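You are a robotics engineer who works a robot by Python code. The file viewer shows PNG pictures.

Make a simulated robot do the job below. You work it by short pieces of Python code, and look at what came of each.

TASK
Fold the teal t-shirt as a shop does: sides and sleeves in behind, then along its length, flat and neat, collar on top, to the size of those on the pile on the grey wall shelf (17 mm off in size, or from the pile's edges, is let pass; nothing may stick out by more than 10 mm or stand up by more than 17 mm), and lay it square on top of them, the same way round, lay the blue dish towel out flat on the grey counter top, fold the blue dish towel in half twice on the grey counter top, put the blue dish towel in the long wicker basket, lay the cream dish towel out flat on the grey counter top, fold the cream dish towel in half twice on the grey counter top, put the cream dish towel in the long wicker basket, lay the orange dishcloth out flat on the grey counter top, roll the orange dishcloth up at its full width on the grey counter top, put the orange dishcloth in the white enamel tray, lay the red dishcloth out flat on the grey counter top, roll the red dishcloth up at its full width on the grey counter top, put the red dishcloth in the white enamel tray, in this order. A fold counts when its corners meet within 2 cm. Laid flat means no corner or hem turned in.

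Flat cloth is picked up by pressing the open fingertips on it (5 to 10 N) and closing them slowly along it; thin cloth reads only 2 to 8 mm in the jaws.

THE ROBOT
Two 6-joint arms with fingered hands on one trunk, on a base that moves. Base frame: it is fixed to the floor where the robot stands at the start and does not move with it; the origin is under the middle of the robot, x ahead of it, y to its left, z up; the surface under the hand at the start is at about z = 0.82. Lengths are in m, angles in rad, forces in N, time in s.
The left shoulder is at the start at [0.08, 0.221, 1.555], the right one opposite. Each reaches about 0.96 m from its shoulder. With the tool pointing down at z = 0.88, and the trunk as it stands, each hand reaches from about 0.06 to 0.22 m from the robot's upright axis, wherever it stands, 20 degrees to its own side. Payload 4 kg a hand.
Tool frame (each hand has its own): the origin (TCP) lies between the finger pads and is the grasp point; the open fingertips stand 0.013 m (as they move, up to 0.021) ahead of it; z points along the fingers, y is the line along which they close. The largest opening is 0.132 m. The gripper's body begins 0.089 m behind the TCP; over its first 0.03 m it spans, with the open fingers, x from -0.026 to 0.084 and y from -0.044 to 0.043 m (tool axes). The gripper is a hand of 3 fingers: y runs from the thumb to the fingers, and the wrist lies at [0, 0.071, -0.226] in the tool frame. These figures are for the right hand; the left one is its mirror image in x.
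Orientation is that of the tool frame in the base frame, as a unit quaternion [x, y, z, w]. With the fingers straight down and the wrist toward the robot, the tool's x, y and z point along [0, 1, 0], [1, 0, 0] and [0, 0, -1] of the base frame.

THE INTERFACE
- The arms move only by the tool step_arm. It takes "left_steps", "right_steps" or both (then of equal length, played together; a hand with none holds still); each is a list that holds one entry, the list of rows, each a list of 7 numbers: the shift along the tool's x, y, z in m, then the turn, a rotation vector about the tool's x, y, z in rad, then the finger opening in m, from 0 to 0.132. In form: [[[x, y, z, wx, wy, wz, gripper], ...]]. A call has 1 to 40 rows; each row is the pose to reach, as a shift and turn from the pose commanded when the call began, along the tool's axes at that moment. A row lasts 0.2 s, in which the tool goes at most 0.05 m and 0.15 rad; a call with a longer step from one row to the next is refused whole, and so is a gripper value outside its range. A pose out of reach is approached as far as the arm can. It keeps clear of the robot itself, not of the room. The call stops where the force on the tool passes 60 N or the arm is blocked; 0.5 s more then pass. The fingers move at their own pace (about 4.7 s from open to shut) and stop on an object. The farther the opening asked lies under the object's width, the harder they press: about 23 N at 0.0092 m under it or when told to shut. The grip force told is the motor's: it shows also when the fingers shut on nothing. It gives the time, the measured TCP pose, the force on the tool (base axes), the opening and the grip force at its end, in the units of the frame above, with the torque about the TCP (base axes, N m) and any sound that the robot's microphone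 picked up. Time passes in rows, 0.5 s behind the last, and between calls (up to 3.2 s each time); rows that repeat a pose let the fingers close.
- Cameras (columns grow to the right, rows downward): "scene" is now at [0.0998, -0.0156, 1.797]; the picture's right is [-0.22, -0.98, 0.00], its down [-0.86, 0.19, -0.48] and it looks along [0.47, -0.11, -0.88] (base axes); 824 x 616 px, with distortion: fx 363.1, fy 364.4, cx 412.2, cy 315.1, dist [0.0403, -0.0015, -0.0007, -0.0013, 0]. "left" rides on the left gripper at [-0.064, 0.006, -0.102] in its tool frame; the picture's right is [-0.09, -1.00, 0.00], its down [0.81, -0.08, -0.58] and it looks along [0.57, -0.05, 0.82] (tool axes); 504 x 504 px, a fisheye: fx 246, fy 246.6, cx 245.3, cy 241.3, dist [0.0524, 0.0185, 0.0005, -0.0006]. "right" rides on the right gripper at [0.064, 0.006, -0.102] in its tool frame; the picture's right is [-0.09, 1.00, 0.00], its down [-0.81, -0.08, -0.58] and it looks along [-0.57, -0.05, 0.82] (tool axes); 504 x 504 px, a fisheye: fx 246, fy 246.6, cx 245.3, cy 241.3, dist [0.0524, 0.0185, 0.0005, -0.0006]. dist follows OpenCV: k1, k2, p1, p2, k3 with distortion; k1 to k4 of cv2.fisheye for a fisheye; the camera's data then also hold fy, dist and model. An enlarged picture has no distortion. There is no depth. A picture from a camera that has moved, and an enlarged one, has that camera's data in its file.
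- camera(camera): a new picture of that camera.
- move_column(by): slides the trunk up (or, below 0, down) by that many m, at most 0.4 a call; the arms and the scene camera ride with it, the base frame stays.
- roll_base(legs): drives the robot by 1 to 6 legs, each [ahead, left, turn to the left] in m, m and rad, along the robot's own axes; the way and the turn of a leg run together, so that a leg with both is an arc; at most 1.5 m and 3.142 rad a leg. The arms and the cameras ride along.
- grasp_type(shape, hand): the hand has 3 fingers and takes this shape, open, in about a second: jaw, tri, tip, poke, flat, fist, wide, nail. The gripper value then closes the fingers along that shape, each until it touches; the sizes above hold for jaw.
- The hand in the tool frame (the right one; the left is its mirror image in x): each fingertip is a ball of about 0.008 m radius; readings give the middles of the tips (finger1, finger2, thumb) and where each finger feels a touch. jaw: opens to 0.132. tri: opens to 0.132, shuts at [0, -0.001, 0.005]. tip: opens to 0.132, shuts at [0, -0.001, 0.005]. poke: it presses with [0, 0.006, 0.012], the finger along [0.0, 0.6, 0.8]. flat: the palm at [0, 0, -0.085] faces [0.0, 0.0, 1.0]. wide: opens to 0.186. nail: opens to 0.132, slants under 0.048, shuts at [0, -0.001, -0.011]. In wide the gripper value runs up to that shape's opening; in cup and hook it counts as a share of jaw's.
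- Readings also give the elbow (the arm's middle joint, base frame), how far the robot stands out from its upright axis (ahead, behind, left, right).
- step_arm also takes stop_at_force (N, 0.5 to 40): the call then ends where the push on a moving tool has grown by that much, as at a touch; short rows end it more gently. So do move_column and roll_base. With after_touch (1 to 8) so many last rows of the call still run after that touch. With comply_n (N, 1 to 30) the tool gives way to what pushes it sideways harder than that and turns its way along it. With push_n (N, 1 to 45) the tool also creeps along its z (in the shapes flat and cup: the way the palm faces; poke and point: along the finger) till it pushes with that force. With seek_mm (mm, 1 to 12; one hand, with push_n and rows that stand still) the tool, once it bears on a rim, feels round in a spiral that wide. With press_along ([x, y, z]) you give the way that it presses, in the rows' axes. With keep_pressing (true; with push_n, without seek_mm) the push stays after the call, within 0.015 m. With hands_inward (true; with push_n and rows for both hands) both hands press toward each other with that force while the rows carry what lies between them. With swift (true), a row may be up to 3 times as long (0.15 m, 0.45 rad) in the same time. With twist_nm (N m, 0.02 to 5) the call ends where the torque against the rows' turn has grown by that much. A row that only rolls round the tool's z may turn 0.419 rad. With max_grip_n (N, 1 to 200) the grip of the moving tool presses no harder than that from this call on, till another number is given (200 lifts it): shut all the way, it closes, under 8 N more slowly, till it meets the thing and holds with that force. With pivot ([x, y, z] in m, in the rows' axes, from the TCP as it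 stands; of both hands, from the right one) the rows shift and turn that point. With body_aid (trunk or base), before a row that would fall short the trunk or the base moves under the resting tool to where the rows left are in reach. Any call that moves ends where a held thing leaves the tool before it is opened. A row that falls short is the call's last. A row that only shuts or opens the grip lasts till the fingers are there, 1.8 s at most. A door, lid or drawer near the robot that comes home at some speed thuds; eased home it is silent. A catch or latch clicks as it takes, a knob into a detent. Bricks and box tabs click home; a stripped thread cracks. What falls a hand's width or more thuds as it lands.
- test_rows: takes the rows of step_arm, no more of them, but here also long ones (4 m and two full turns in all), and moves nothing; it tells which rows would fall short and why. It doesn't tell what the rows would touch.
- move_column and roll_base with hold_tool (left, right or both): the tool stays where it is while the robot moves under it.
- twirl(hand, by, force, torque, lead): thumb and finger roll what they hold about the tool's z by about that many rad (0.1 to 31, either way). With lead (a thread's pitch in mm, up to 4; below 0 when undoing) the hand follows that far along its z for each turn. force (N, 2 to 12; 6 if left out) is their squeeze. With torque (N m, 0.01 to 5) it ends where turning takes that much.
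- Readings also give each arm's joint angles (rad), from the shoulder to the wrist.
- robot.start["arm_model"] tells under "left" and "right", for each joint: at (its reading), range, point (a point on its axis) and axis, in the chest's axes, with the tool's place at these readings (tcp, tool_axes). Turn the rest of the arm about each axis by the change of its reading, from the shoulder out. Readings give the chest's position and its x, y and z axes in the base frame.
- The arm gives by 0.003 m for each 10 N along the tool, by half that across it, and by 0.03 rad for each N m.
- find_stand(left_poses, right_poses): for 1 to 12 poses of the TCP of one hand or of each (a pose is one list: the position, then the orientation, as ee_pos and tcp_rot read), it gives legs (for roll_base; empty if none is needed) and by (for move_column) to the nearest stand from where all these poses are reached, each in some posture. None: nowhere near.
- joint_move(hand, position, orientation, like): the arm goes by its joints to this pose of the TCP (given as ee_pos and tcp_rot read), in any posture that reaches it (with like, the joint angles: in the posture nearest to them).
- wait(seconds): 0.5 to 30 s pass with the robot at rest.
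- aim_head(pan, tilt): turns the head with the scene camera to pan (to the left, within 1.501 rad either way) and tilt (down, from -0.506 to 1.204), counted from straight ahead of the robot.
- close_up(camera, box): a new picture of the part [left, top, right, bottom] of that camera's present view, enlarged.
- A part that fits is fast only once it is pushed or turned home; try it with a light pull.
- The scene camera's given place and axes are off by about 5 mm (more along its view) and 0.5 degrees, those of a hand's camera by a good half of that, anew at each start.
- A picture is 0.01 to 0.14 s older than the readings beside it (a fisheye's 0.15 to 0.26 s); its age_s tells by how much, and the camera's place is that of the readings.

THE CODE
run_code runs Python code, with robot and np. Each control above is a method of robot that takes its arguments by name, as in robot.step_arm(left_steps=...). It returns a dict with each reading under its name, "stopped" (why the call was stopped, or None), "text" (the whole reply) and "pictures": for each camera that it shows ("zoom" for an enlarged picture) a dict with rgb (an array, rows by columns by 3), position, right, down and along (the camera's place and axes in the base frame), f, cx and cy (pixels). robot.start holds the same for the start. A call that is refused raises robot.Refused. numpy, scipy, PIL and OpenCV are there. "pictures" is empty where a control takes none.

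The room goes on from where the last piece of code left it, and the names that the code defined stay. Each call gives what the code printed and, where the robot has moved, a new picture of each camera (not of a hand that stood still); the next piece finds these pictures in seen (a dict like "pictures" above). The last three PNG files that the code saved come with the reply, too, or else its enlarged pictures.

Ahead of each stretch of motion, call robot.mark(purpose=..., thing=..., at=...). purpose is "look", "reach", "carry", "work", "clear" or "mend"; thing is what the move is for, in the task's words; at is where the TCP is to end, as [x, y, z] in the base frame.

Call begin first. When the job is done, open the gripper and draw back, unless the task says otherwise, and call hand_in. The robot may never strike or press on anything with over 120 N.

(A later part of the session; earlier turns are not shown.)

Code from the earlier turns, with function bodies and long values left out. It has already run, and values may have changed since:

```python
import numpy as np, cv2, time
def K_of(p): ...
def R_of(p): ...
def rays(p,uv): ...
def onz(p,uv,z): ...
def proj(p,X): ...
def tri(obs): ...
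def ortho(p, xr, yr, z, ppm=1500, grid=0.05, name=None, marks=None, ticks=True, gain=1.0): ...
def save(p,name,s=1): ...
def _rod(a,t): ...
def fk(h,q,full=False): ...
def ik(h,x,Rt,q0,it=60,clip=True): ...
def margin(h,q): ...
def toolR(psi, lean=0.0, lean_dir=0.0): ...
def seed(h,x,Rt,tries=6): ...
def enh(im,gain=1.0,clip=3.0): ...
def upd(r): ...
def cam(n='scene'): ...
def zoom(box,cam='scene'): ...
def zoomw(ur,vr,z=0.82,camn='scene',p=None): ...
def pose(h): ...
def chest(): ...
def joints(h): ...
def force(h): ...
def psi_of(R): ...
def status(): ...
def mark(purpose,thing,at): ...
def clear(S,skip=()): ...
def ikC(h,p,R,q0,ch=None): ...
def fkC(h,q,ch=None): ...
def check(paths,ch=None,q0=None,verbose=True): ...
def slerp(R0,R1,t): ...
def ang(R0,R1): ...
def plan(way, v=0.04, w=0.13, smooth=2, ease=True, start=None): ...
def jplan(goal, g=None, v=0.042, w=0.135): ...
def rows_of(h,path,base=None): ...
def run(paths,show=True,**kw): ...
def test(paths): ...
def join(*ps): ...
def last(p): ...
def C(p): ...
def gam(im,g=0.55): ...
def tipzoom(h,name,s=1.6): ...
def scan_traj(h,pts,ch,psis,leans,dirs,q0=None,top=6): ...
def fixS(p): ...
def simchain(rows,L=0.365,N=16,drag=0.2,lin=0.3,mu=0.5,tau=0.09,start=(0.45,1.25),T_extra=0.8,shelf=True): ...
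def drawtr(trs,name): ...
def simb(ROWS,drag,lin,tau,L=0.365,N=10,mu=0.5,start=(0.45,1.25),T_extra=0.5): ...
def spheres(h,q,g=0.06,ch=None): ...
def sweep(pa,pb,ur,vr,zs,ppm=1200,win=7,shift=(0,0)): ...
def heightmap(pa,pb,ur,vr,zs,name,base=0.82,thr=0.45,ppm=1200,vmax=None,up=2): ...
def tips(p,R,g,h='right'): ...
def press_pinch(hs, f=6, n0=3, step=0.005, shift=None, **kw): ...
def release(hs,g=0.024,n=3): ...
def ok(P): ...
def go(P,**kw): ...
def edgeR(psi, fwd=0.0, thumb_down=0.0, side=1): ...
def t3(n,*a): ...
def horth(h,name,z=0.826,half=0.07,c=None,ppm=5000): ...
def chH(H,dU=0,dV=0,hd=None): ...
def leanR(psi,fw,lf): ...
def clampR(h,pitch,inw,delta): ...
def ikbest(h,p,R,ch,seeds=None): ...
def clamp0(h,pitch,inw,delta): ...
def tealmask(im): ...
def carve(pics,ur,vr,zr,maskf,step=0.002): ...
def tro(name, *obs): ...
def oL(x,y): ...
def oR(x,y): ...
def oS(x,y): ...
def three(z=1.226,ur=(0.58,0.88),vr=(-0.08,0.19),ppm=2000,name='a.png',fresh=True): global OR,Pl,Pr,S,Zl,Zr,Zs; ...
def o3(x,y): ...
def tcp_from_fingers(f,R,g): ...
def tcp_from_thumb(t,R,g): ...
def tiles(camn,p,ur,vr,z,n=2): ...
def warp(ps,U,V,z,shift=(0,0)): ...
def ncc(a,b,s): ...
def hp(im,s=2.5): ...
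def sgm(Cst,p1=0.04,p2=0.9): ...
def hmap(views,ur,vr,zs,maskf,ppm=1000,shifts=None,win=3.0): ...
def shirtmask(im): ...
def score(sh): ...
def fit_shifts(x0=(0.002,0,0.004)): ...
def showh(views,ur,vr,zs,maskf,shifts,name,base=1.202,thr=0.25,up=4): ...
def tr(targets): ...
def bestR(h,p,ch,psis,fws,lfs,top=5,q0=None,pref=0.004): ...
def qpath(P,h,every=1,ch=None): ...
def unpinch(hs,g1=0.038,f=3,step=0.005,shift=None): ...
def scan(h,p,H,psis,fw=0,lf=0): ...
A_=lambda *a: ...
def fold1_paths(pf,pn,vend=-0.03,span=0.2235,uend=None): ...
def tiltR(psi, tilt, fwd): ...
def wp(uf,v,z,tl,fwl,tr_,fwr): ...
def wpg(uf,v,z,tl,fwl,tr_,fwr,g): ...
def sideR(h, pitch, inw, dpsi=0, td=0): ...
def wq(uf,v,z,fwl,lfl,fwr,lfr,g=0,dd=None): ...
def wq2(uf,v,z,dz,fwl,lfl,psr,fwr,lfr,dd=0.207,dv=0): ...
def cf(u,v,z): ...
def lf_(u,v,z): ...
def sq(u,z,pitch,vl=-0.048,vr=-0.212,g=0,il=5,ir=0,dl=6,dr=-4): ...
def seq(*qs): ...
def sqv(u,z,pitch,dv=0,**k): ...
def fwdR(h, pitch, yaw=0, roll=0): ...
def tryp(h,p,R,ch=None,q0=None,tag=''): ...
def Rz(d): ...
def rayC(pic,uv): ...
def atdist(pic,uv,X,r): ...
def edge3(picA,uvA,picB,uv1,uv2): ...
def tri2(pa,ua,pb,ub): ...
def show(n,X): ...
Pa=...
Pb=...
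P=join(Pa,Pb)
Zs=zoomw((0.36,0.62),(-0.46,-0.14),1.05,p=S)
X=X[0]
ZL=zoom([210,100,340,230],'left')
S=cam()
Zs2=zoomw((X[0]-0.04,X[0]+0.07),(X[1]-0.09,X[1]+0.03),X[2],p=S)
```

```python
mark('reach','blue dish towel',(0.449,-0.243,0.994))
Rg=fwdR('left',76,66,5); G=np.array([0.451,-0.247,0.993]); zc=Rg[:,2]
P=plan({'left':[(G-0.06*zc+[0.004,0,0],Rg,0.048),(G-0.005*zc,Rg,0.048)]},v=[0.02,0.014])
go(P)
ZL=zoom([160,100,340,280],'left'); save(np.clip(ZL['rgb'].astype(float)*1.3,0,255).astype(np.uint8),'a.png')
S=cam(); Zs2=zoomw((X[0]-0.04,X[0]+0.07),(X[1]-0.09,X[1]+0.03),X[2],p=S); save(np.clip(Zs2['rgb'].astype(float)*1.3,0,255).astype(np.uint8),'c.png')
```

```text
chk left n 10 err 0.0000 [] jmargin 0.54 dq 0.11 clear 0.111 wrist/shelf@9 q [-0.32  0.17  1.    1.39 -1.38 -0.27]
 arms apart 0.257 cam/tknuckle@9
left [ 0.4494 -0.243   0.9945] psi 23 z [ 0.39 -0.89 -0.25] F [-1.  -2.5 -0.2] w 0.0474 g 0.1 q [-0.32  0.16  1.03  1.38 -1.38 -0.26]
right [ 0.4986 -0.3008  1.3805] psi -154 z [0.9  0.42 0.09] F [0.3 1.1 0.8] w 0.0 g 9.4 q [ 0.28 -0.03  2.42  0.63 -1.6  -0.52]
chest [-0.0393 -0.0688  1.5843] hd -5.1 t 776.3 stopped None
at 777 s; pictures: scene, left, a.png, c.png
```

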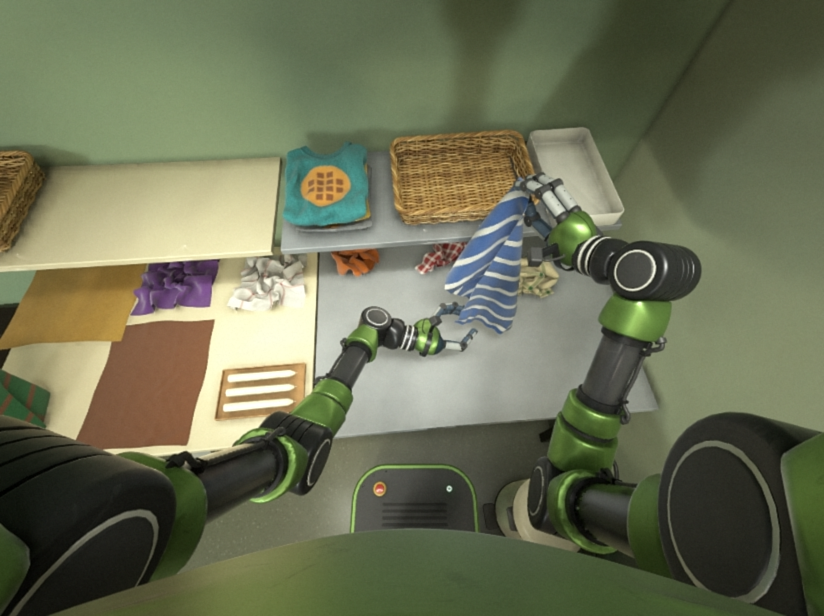

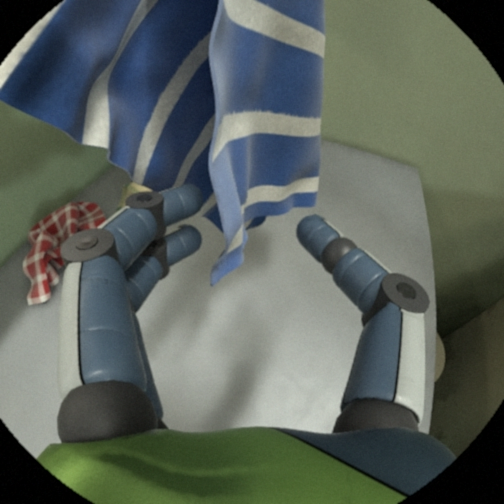

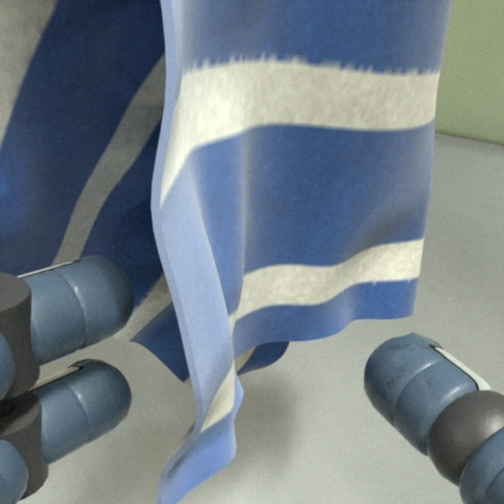

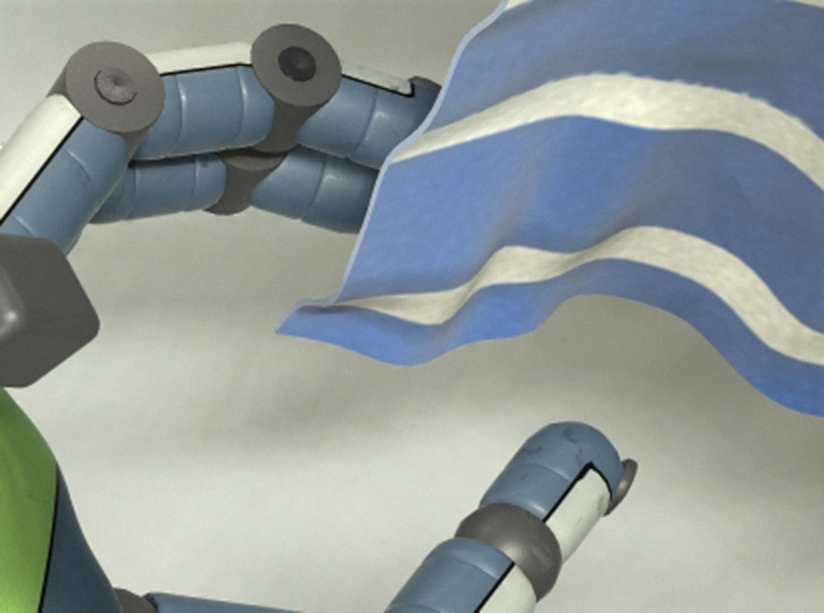

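```python
p,R=pose('left'); Xt=tri2(seen['left'] if 'onz' and False else cam('left'),(212,286),Zs2,(277,333)); show('tip',Xt)
tl=R.T@(Xt[0]-p)
d=R@np.array([np.clip(tl[0]-0.017,-0.012,0.012),0.006,np.clip(tl[2]+0.022,-0.008,0.008)]); print(np.round(R.T@d,4))
gs=np.linspace(0.043,0,9)
rows=[(p+d*min(1,(i+1)/4),R,gg) for i,gg in enumerate(gs)]+[(p+d,R,0)]*3
run({'left':rows})
ZL=zoom([160,100,340,280],'left'); save(np.clip(ZL['rgb'].astype(float)*1.3,0,255).astype(np.uint8),'a.png')
```

```text
tip [ 0.4586 -0.2192  0.9739] res 0.0051 tool [ 0.0259  0.0158 -0.0124]
[0.0089 0.006  0.008 ]
left [ 0.4572 -0.2452  0.9837] psi 23 z [ 0.39 -0.89 -0.25] F [-0.6 -2.6 -0.3] w 0.0035 g 9.2 q [-0.32  0.21  0.93  1.39 -1.37 -0.31]
right [ 0.4987 -0.3007  1.3804] psi -154 z [0.9  0.42 0.09] F [0.4 0.9 0.8] w 0.0 g 9.0 q [ 0.28 -0.03  2.42  0.63 -1.6  -0.52]
chest [-0.0393 -0.0687  1.5843] hd -5.1 t 781.5 stopped None
at 782 s; pictures: scene, left, a.png
```

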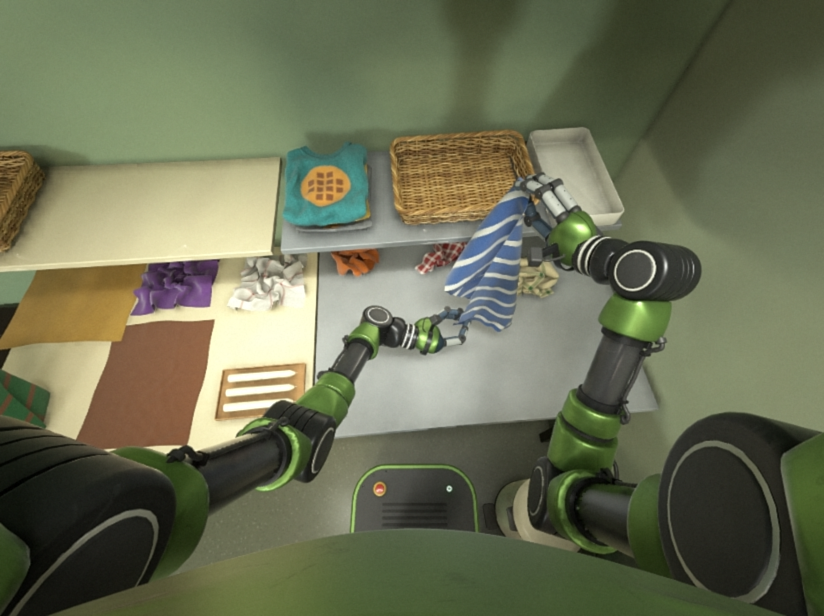

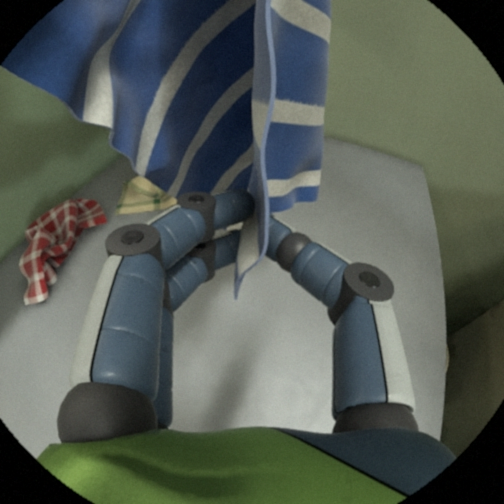

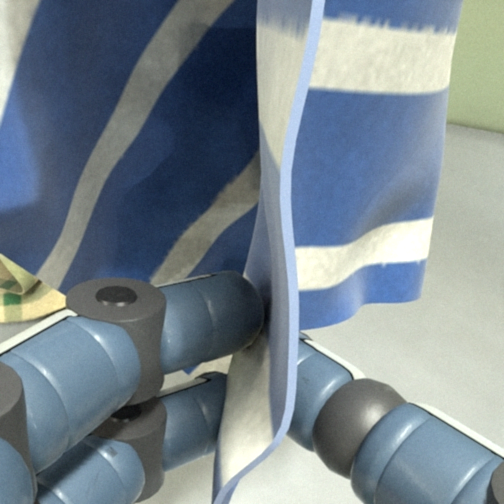

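```python
mark('work','blue dish towel',(0.49,-0.165,1.18))
def pairw(mid,th,half,du=0):
    d=np.array([du,half*np.sin(np.radians(th)),-half*np.cos(np.radians(th))]); return np.array(mid)+d,np.array(mid)-d
l1,r1=pairw((0.47,-0.24,1.20),30,0.197,-0.015); l2,r2=pairw((0.48,-0.19,1.21),60,0.198,-0.005); l3,r3=pairw((0.49,-0.165,1.18),90,0.201)
P=plan({'left':[(l1,fwdR('left',76,48,30),0),(l2,fwdR('left',74,25,60),0),(l3,sideR('left',72,5,0),0)],
        'right':[(r1,Rz(20)@sideR('right',92,0,0),0),(r2,Rz(12)@sideR('right',85,0,0),0),(r3,sideR('right',72,5,0),0)]},v=0.028)
print(np.round([np.linalg.norm(a[0]-b[0]) for a,b in zip(P['left'],P['right'])],3))
go(P)
S=cam(); Zs=zoomw((0.36,0.62),(-0.42,0.1),1.05,p=S); save(Zs['rgb'],'a.png')
```

```text
[0.4   0.395 0.392 0.391 0.391 0.387 0.383 0.382 0.386 0.39  0.389 0.386 0.386 0.392 0.399 0.402]
 chk left n 16 err 0.0000 [] jmargin 0.29 dq 0.17 clear 0.082 fknuckle/shelf@11 q [-0.27 -0.29  2.27 -0.12 -1.44  0.26]
 chk right n 16 err 0.0001 [] jmargin 0.13 dq 0.05 clear 0.097 fknuckle/shelf@15 q [ 0.22 -0.18  2.18  0.23 -1.49 -0.35]
 arms apart 0.245 cam/cam@14
left [0.4904 0.0371 1.1796] psi 1 z [ 0.95 -0.09 -0.31] F [-0.8 -0.7  0.5] w 0.0037 g 9.0 q [-0.26 -0.3   2.28 -0.12 -1.44  0.26]
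right [ 0.4902 -0.366   1.1798] psi 1 z [ 0.95  0.09 -0.31] F [-0.7  0.8 -0.8] w 0.0 g 9.4 q [ 0.22 -0.19  2.19  0.22 -1.48 -0.35]
chest [-0.0405 -0.068   1.5843] hd -5.1 t 785.9 stopped None
at 786 s; pictures: scene, right, left, a.png
```

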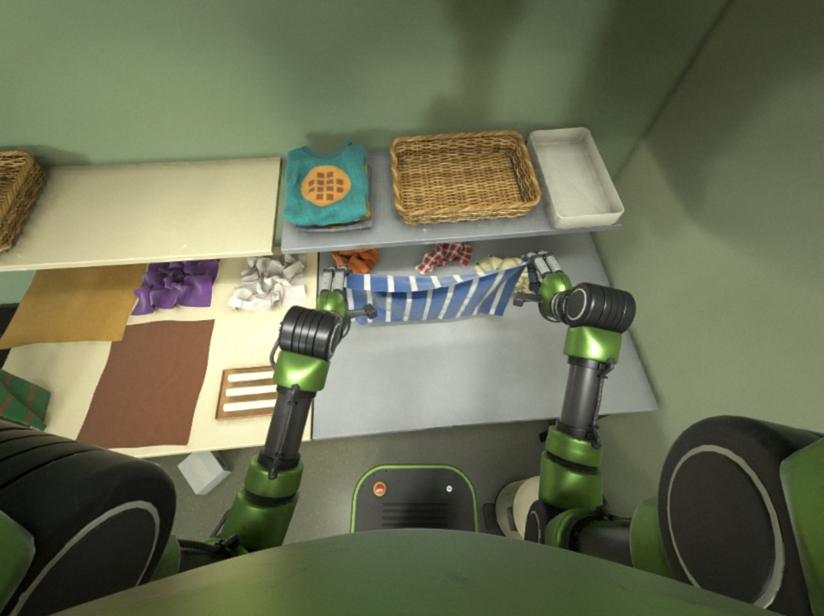

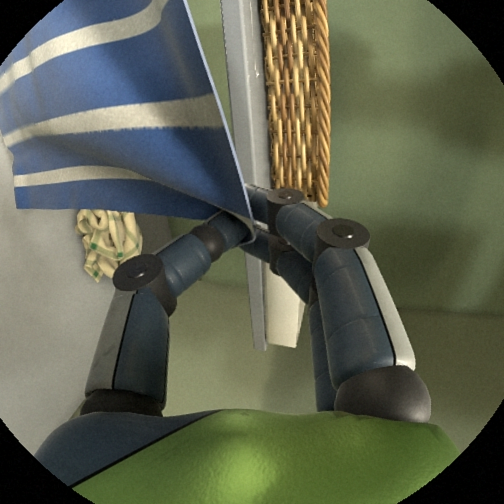

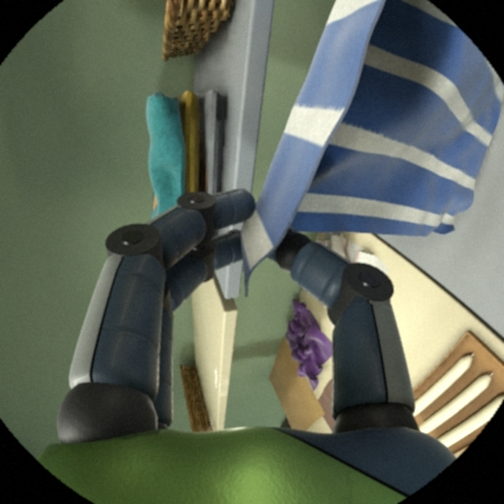

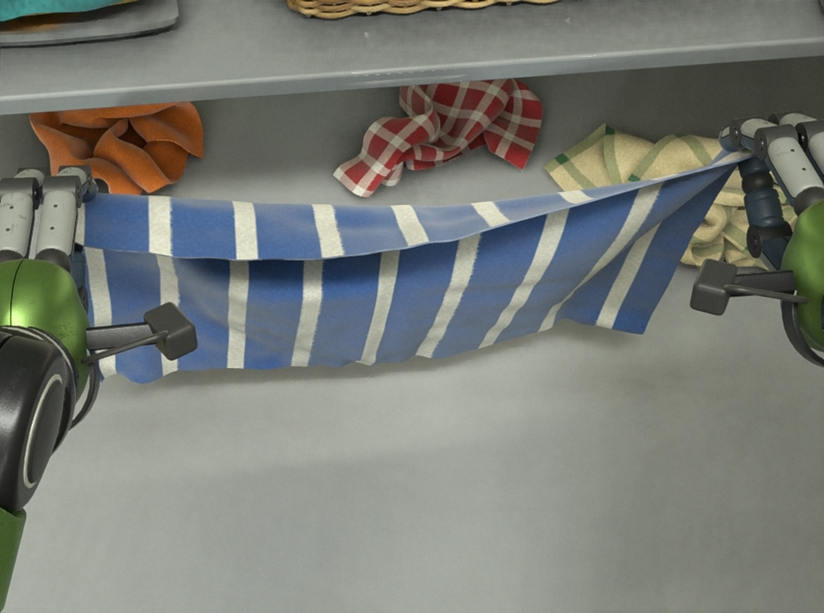

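```python
def wide(u,z,pitch,vm=-0.165,half=0.203,g=0,inw=5,dps=0):
    return {'left':((u,vm+half,z),sideR('left',pitch,inw,dps),g),'right':((u,vm-half,z),sideR('right',pitch,inw,dps),g)}
P=plan(seq(wide(0.535,1.135,70),wide(0.57,1.108,66),wide(0.53,1.072,63),wide(0.44,0.985,55),wide(0.35,0.905,47),wide(0.285,0.856,42)),v=[0.022,0.02,0.035,0.035,0.03,0.02],smooth=1)
check(P); print(ok(P)); print(np.round([p[0] for p in P['left']],3))
```

```text
chk left n 20 err 0.0000 [] jmargin 0.33 dq 0.07 clear -0.001 fknuckle/shelf@5 q [-0.5  -0.49  1.67  0.04 -1.12  0.52]
 chk right n 20 err 0.0000 [] jmargin 0.42 dq 0.07 clear -0.001 fknuckle/shelf@5 q [ 0.41 -0.4   1.62  0.08 -1.22 -0.59]
 arms apart 0.247 cam/cam@0
True
[[0.498 0.037 1.172]
 [0.512 0.038 1.157]
 [0.527 0.038 1.143]
 [0.543 0.038 1.129]
 [0.558 0.038 1.117]
 [0.562 0.038 1.103]
 [0.54  0.038 1.081]
 [0.515 0.038 1.058]
 [0.491 0.038 1.034]
 [0.467 0.038 1.011]
 [0.443 0.038 0.988]
 [0.421 0.038 0.968]
 [0.399 0.038 0.948]
 [0.377 0.038 0.929]
 [0.356 0.038 0.91 ]
 [0.339 0.038 0.896]
 [0.323 0.038 0.885]
 [0.308 0.038 0.873]
 [0.292 0.038 0.862]
 [0.285 0.038 0.856]]
at 788 s; pictures: scene
```

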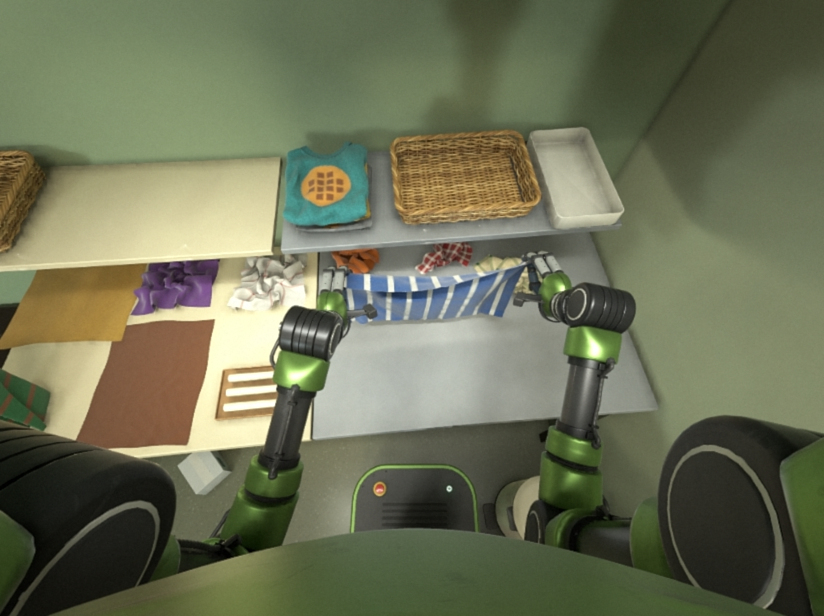

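```python
P=plan(seq(wide(0.53,1.135,75),wide(0.563,1.104,76),wide(0.528,1.07,70),wide(0.44,0.985,58),wide(0.35,0.905,48),wide(0.28,0.858,42)),v=[0.022,0.02,0.035,0.035,0.03,0.02],smooth=1)
go(P,minclear=0.008)
S=cam(); Zs=zoomw((0.2,0.6),(-0.42,0.1),0.825,p=S); ortho(Zs,(0.2,0.62),(-0.43,0.11),0.823,1700,name='a.png')
```

```text
chk left n 20 err 0.0000 [] jmargin 0.33 dq 0.07 clear 0.012 tknuckle/counter@19 q [-0.52 -0.5   1.68  0.04 -1.12  0.53]
 chk right n 20 err 0.0000 [] jmargin 0.42 dq 0.08 clear 0.012 tknuckle/counter@19 q [ 0.42 -0.42  1.63  0.08 -1.22 -0.6 ]
 arms apart 0.247 cam/cam@0
left [0.2816 0.0389 0.8573] psi -0 z [ 0.67 -0.08 -0.74] F [ 0.1 -0.   0.4] w 0.0037 g 9.0 q [-0.52 -0.51  1.68  0.03 -1.11  0.54]
right [ 0.2807 -0.3666  0.8584] psi -0 z [ 0.67  0.09 -0.74] F [ 0.1  1.1 -0.2] w 0.0 g 9.3 q [ 0.42 -0.42  1.64  0.09 -1.22 -0.6 ]
chest [-0.0417 -0.0676  1.5843] hd -5.1 t 793.7 stopped None
at 794 s; pictures: scene, right, left, a.png
```

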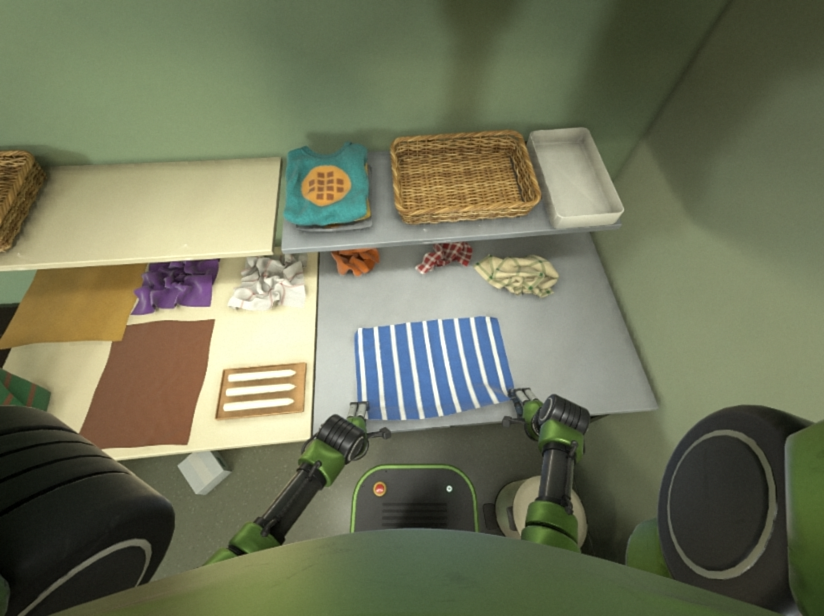

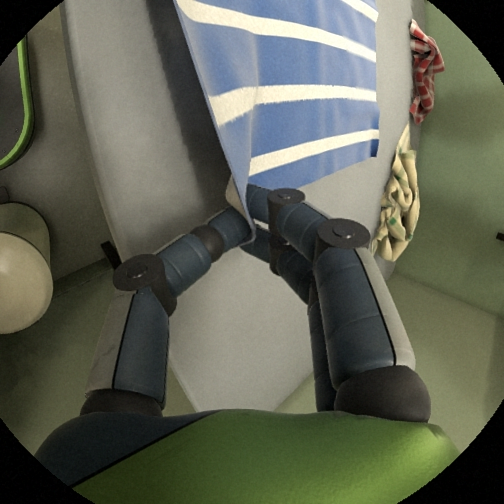

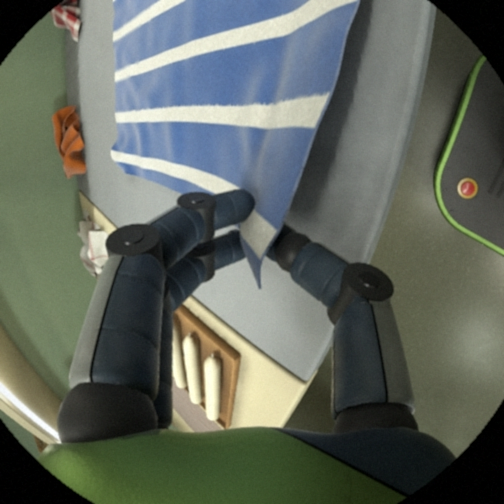

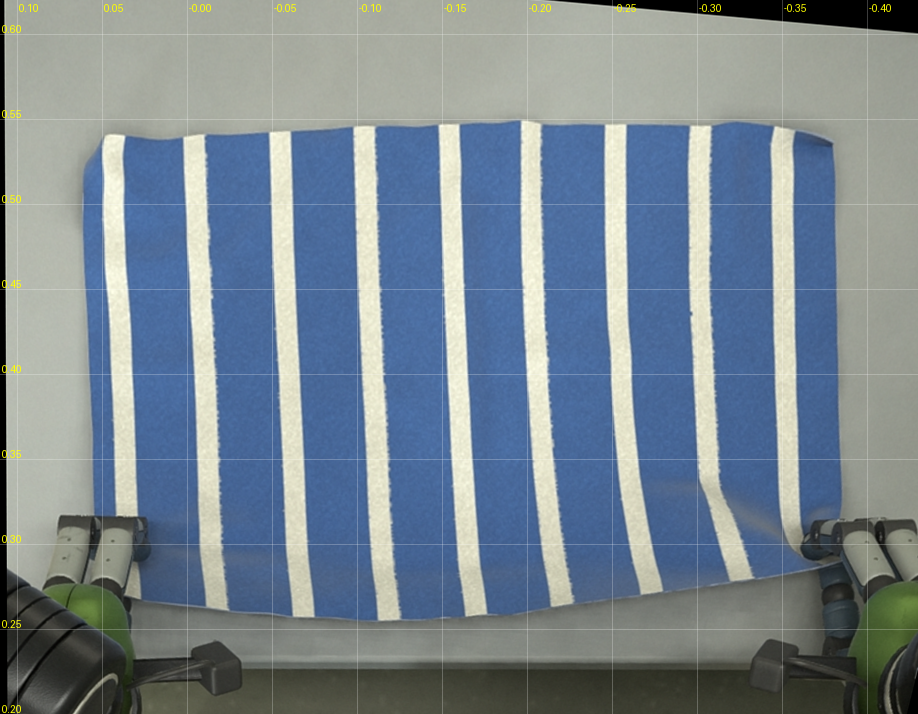

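```python
Rl=sideR('left',42,5,0); Rr=sideR('right',42,5,0)
a={'left':np.array([0.275,0.039,0.85]),'right':np.array([0.262,-0.368,0.85])}; RR_={'left':Rl,'right':Rr}
P1=plan({h:[(a[h],RR_[h],0)] for h in a},v=0.008)
th={h:tips(a[h],RR_[h],0)[2] for h in a}
P2={h:[(tcp_from_thumb(th[h],RR_[h],g),RR_[h],g) for g in (0.006,0.012,0.018,0.024)] for h in a}
out={'left':np.array([-0.035,0.018,0.0]),'right':np.array([-0.028,-0.022,0.0])}
P3=plan({h:[(P2[h][-1][0]+out[h],RR_[h],0.03),(P2[h][-1][0]+out[h]*1.1+[0,0,0.035],RR_[h],0.036)] for h in a},v=0.012,start=last(P2))
P=join(P1,P2,P3); mark('clear','blue dish towel',P['left'][-1][0])
go(P,minclear=0.0)
S=cam(); Zs=zoomw((0.2,0.6),(-0.42,0.1),0.825,p=S); ortho(Zs,(0.2,0.62),(-0.43,0.11),0.823,1700,name='a.png')
```

```text
right hand would fall short: row 12, 13, 14, 15, 16, 17, 18 (row 12: the arm would meet the robot's body; short by 0.005 m and 0.0 rad; no clear posture reaches the last pose from here; it does with the base 0.1 m ahead and 0.0 to the left; it does with the tool turned by [-0.087, 0.244, 0.017] rad about the base axes; with body_aid the robot looks for a place from which the rows are in reach)
left fingertips at the last pose, as now bent (base frame): [[0.228, 0.119, 0.896], [0.221, 0.142, 0.89
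 chk left n 18 err 0.0001 [] jmargin 0.51 dq 0.04 clear 0.005 tknuckle/counter@4 q [-0.54 -0.64  1.86  0.04 -1.15  0.56]
 chk right n 18 err 0.0001 [] jmargin 0.65 dq 0.05 clear 0.010 tknuckle/counter@2 q [ 0.66 -0.5   1.79  0.07 -1.32 -0.83]
 arms apart 0.249 cam/cam@0
Traceback (most recent call last):
  File "code306", line 9, in <module>
    go(P,minclear=0.0)
    ~~^^^^^^^^^^^^^^^^
  File "code61", line 15, in go
    if not ok(P): check(P); raise RuntimeError('test_rows says no')
                            ^^^^^^^^^^^^^^^^^^^^^^^^^^^^^^^^^^^^^^^
RuntimeError: test_rows says no
at 794 s; pictures: scene
```

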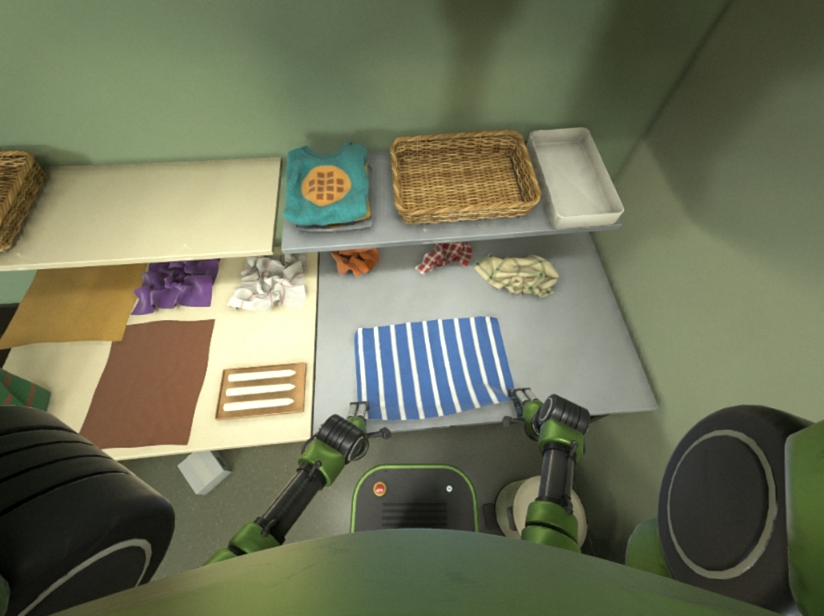

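```python
Rr=sideR('right',38,0,0); RR_={'left':Rl,'right':Rr}; RE={'left':sideR('left',36,5,0),'right':sideR('right',26,-3,0)}
P1=plan({h:[(a[h],RR_[h],0)] for h in a},v=0.008)
th={h:tips(a[h],RR_[h],0)[2] for h in a}
P2={h:[(tcp_from_thumb(th[h],RR_[h],g),RR_[h],g) for g in (0.006,0.012,0.018,0.024)] for h in a}
out={'left':np.array([-0.035,0.018,-0.002]),'right':np.array([-0.026,-0.016,-0.003])}
P3=plan({h:[(P2[h][-1][0]+out[h],RE[h],0.03),(P2[h][-1][0]+out[h]*1.05+[0,0,0.03],RE[h],0.036)] for h in a},v=0.012,start=last(P2))
P=join(P1,P2,P3); mark('clear','blue dish towel',P['left'][-1][0])
go(P,minclear=0.0)
S=cam(); Zs=zoomw((0.2,0.6),(-0.42,0.1),0.825,p=S); ortho(Zs,(0.2,0.62),(-0.43,0.11),0.823,1700,name='a.png')
```

```text
chk left n 17 err 0.0001 [] jmargin 0.56 dq 0.04 clear 0.005 tknuckle/counter@4 q [-0.44 -0.59  1.84  0.1  -1.28  0.44]
 chk right n 17 err 0.0001 [] jmargin 0.43 dq 0.07 clear 0.011 tknuckle/counter@1 q [ 0.3  -0.42  1.78 -0.13 -1.57 -0.35]
 arms apart 0.241 cam/cam@8
left [0.2477 0.0578 0.8862] psi 0 z [ 0.58 -0.09 -0.81] F [-0.1 -0.2  0.2] w 0.0355 g 0.1 q [-0.44 -0.6   1.85  0.1  -1.28  0.44]
right [ 0.244  -0.3847  0.8838] psi 0 z [ 0.44 -0.05 -0.9 ] F [-0.1  1.1 -1.5] w 0.036 g 0.1 q [ 0.3  -0.43  1.78 -0.13 -1.57 -0.34]
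chest [-0.0419 -0.0676  1.5843] hd -5.1 t 797.5 stopped None
at 798 s; pictures: scene, right, left, a.png
```

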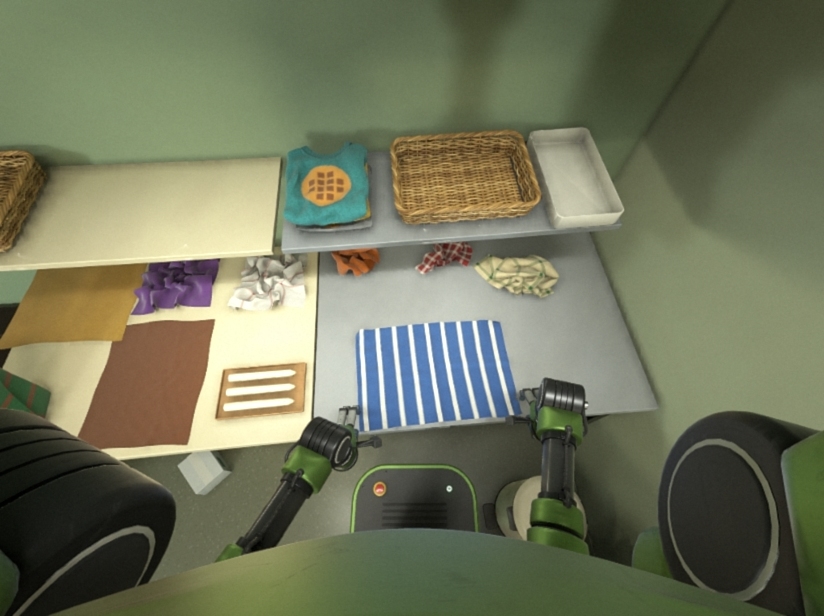

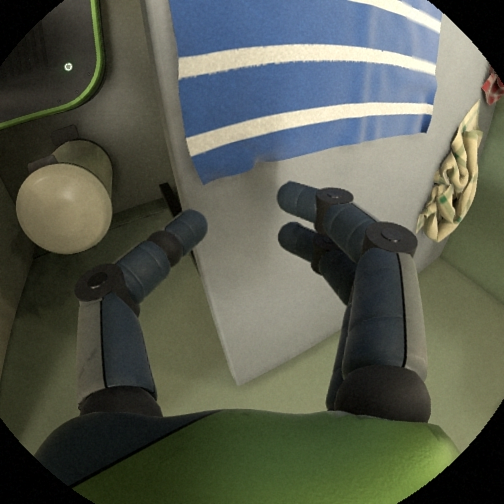

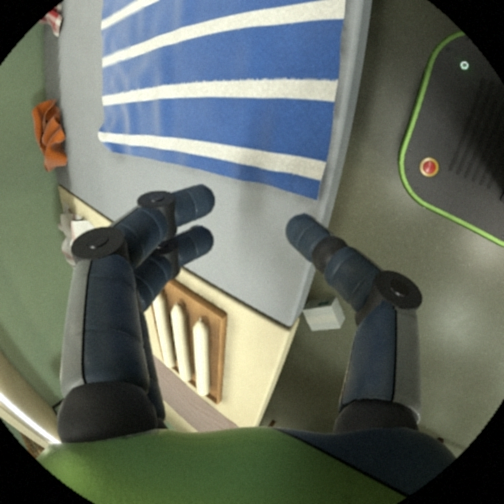

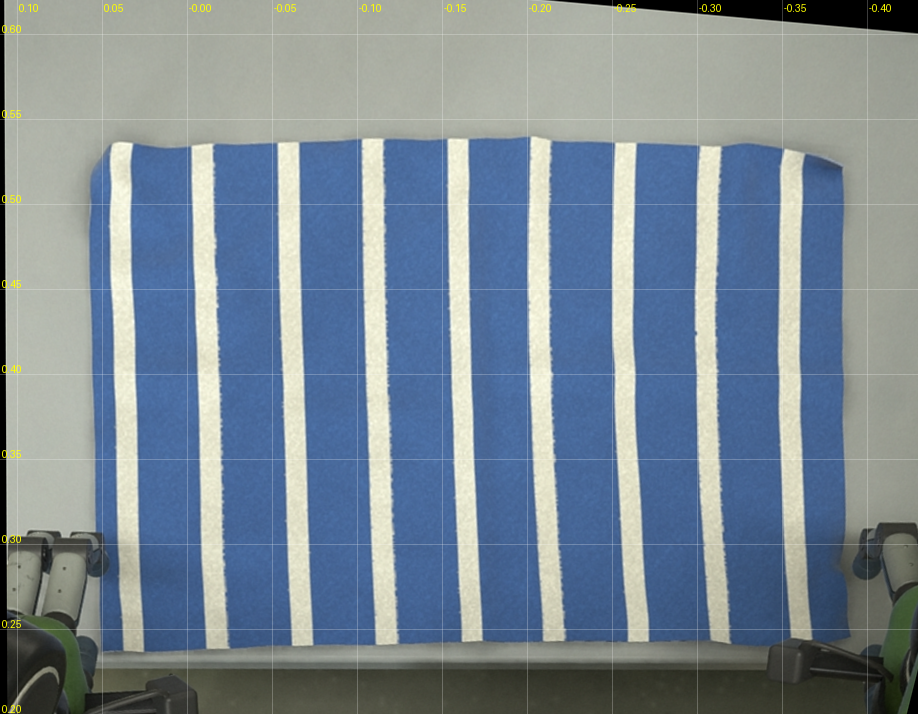

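```python
Z=zoomw((0.49,0.56),(0.0,0.08),0.825,p=S); save(np.clip(Z['rgb'].astype(float)*1.25,0,255).astype(np.uint8),'a.png')
Z=zoomw((0.49,0.56),(-0.41,-0.33),0.825,p=S); save(np.clip(Z['rgb'].astype(float)*1.25,0,255).astype(np.uint8),'b.png')
Z1=zoom([80,110,130,160],'left'); Z2=zoom([405,95,455,145],'right')
save(np.hstack([Z1['rgb'],Z2['rgb']]),'c.png')
```

```text
at 798 s; pictures: a.png, b.png, c.png
```

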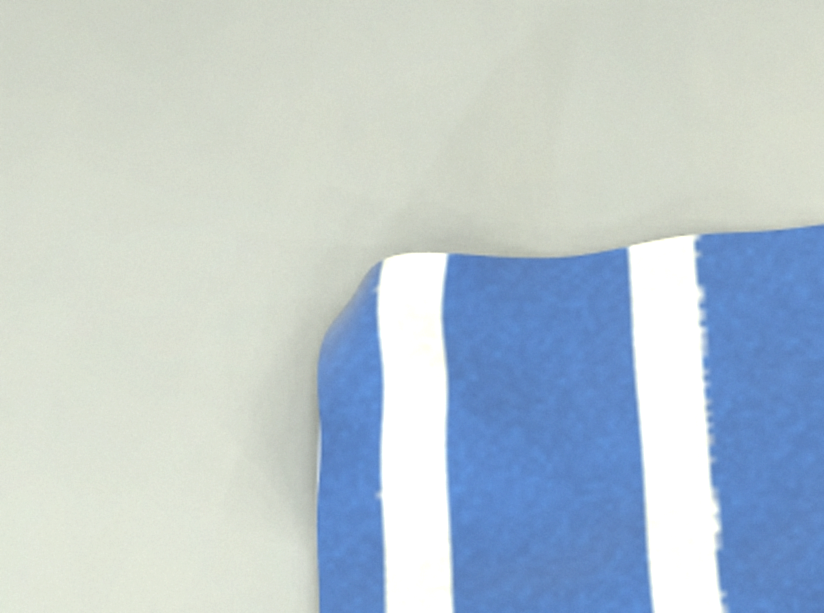

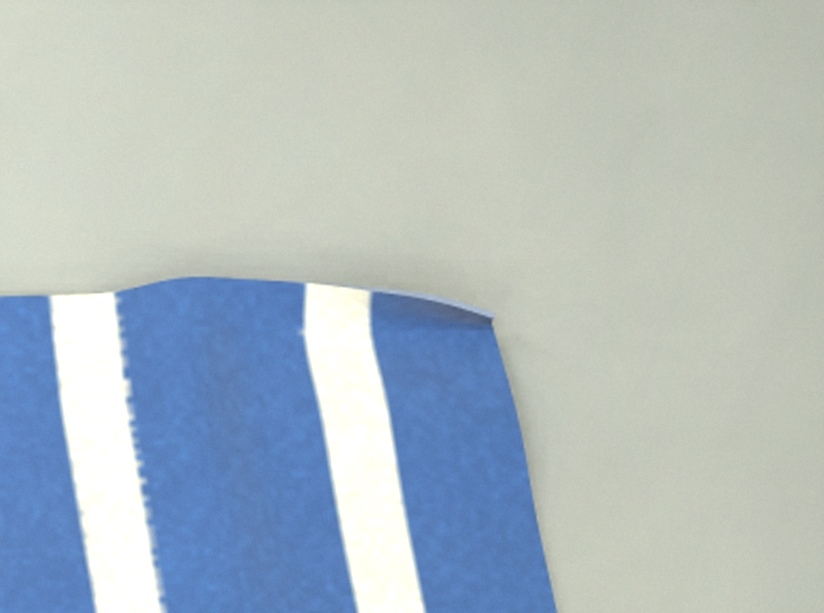

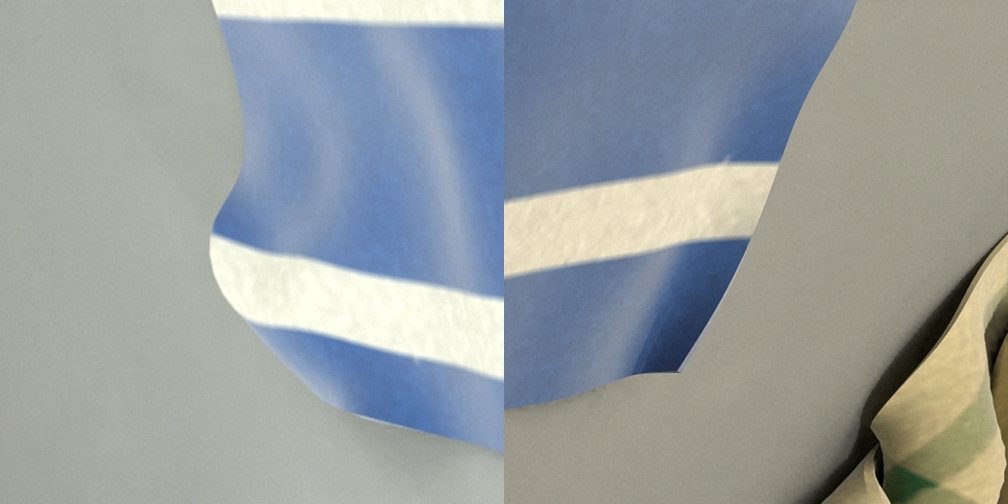

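```python
mark('reach','blue dish towel',(0.508,-0.16,0.852))
g=0.036
P=plan({'left':[((0.33,0.0,0.925),leanR(35,20,-4),g),((0.46,-0.11,0.92),leanR(75,6,-2),g),((0.508,-0.1595,0.897),toolR(90),g)],
        'right':[((0.262,-0.33,0.915),leanR(-25,15,0),g),((0.27,-0.22,0.915),leanR(-70,5,0),g),((0.266,-0.1675,0.897),toolR(-90),g)]},v=0.035)
go(P,show=False)
upd(robot.move_column(by=-0.045)); status()
horth('left','a.png',z=0.822,half=0.07); horth('right','b.png',z=0.822,half=0.07)
```

```text
chk left n 17 err 0.0000 [] jmargin 0.43 dq 0.15 clear 0.008 wrist/shelf@16 q [-0.39  0.45  0.81  0.73 -1.03  1.73]
 chk right n 17 err 0.0000 [] jmargin 0.09 dq 0.17 clear 0.066 tknuckle/counter@0 q [-0.31 -0.3   1.71  0.71 -1.31  1.63]
 arms apart 0.087 palm/cam@13
left [ 0.5076 -0.1593  0.8513] psi 90 z [-0.  0. -1.] F [-0.  -1.5  0.2] w 0.0355 g 0.0 q [-0.39  0.43  0.84  0.72 -1.04  1.74]
right [ 0.2669 -0.168   0.8514] psi -90 z [-0.01 -0.   -1.  ] F [1.4 1.2 0.6] w 0.036 g 0.1 q [-0.31 -0.3   1.71  0.7  -1.31  1.64]
chest [-0.0399 -0.0684  1.5398] hd -5.1 t 802.9 stopped None
at 803 s; pictures: scene, right, left, a.png, b.png
```

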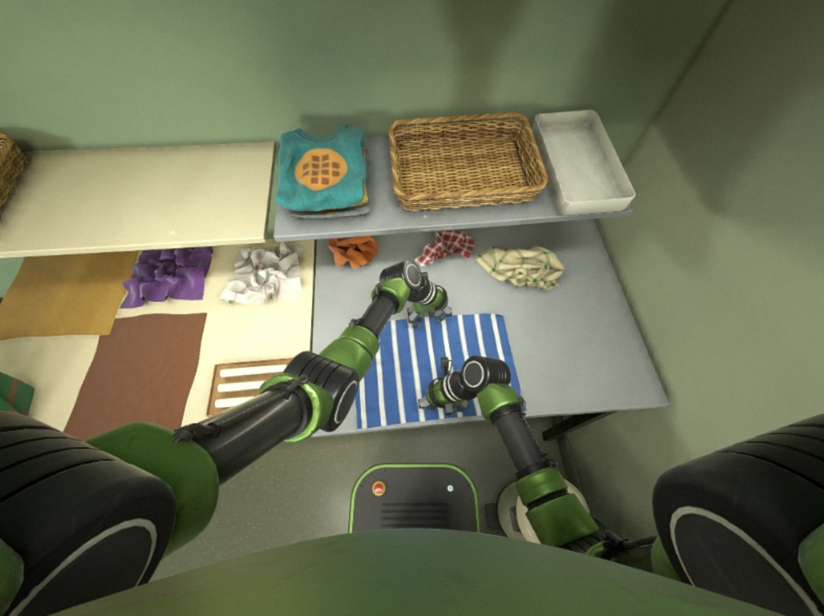

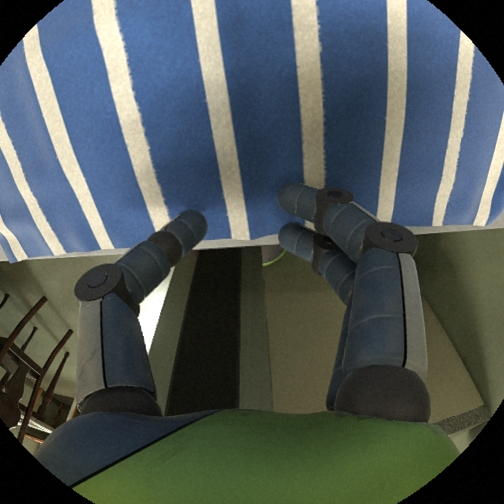

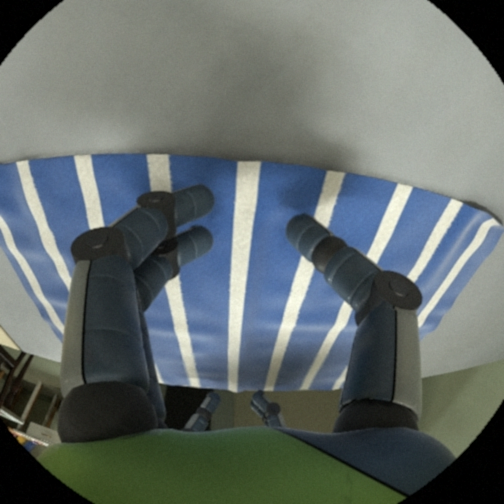

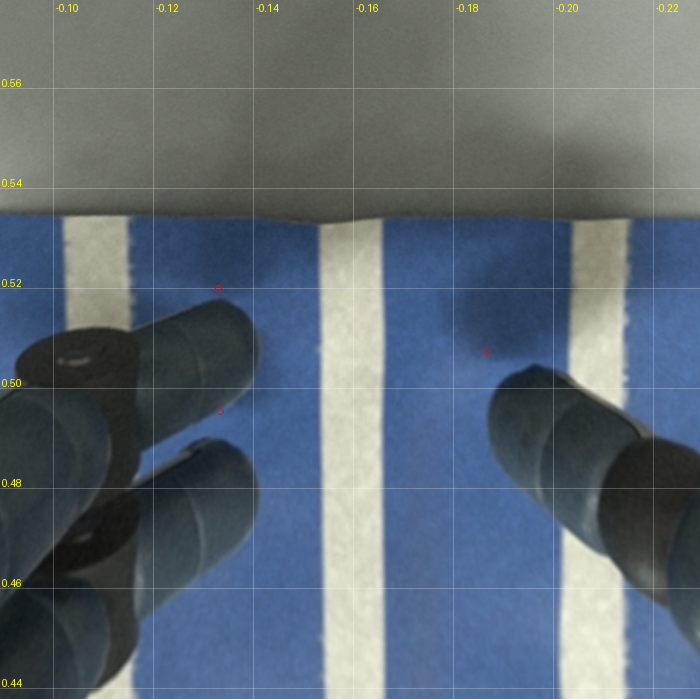

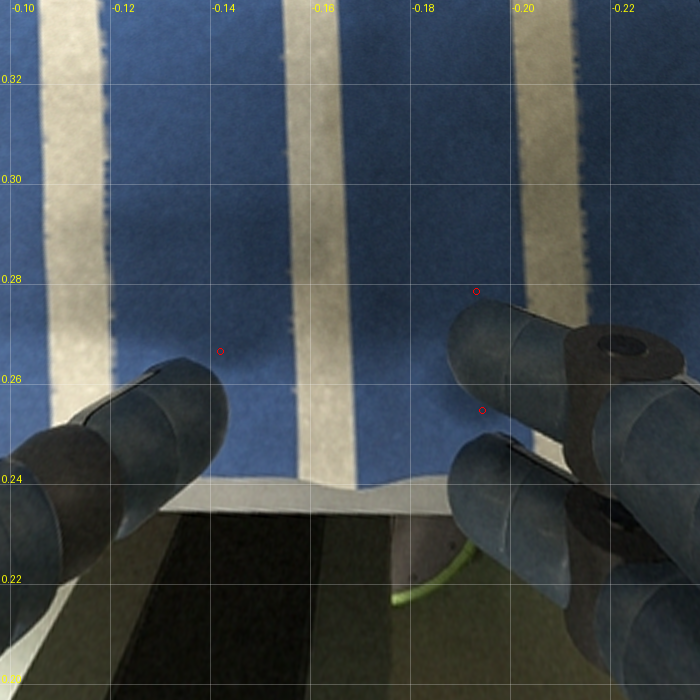

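```python
mark('work','blue dish towel',(0.508,-0.161,0.833))
P=plan({'left':[((0.508,-0.1607,0.838),toolR(90),g)],'right':[((0.2665,-0.1708,0.838),toolR(-90),g)]},v=0.007)
run(P,show=False)
press_pinch(['left','right'],f=6,step=0.004)
S=cam(); Zs=zoomw((0.2,0.6),(-0.42,0.1),0.825,p=S); ortho(Zs,(0.2,0.62),(-0.43,0.11),0.823,1700,name='a.png')
ZL=zoom([190,140,310,260],'left'); ZR=zoom([180,140,300,260],'right'); save(np.hstack([ZL['rgb'],ZR['rgb']]),'b.png')
```

```text
left [ 0.5084 -0.1607  0.8331] psi 90 z [ 0.  0. -1.] F [-0.8 -0.4  6.3] w 0.0082 g 8.8 q [-0.39  0.48  0.7   0.76 -0.97  1.67]
right [ 0.2663 -0.1701  0.8331] psi -90 z [ 0. -0. -1.] F [ 0.3 -0.6  6.9] w 0.0058 g 9.0 q [-0.31 -0.3   1.65  0.72 -1.26  1.6 ]
chest [-0.0407 -0.0684  1.5398] hd -5.1 t 810.1 stopped None
left tips [[-0.0124, 0.0077, 0.0035], [0.0111, 0.0089, 0.0038], [-0.0003, -0.0089, 0.0026]]
right tips [[0.0112, 0.0076, 0.004], [-0.012, 0.0084, 0.003], [0.0006, -0.0059, 0.0014]]
at 810 s; pictures: scene, right, left, a.png, b.png
```

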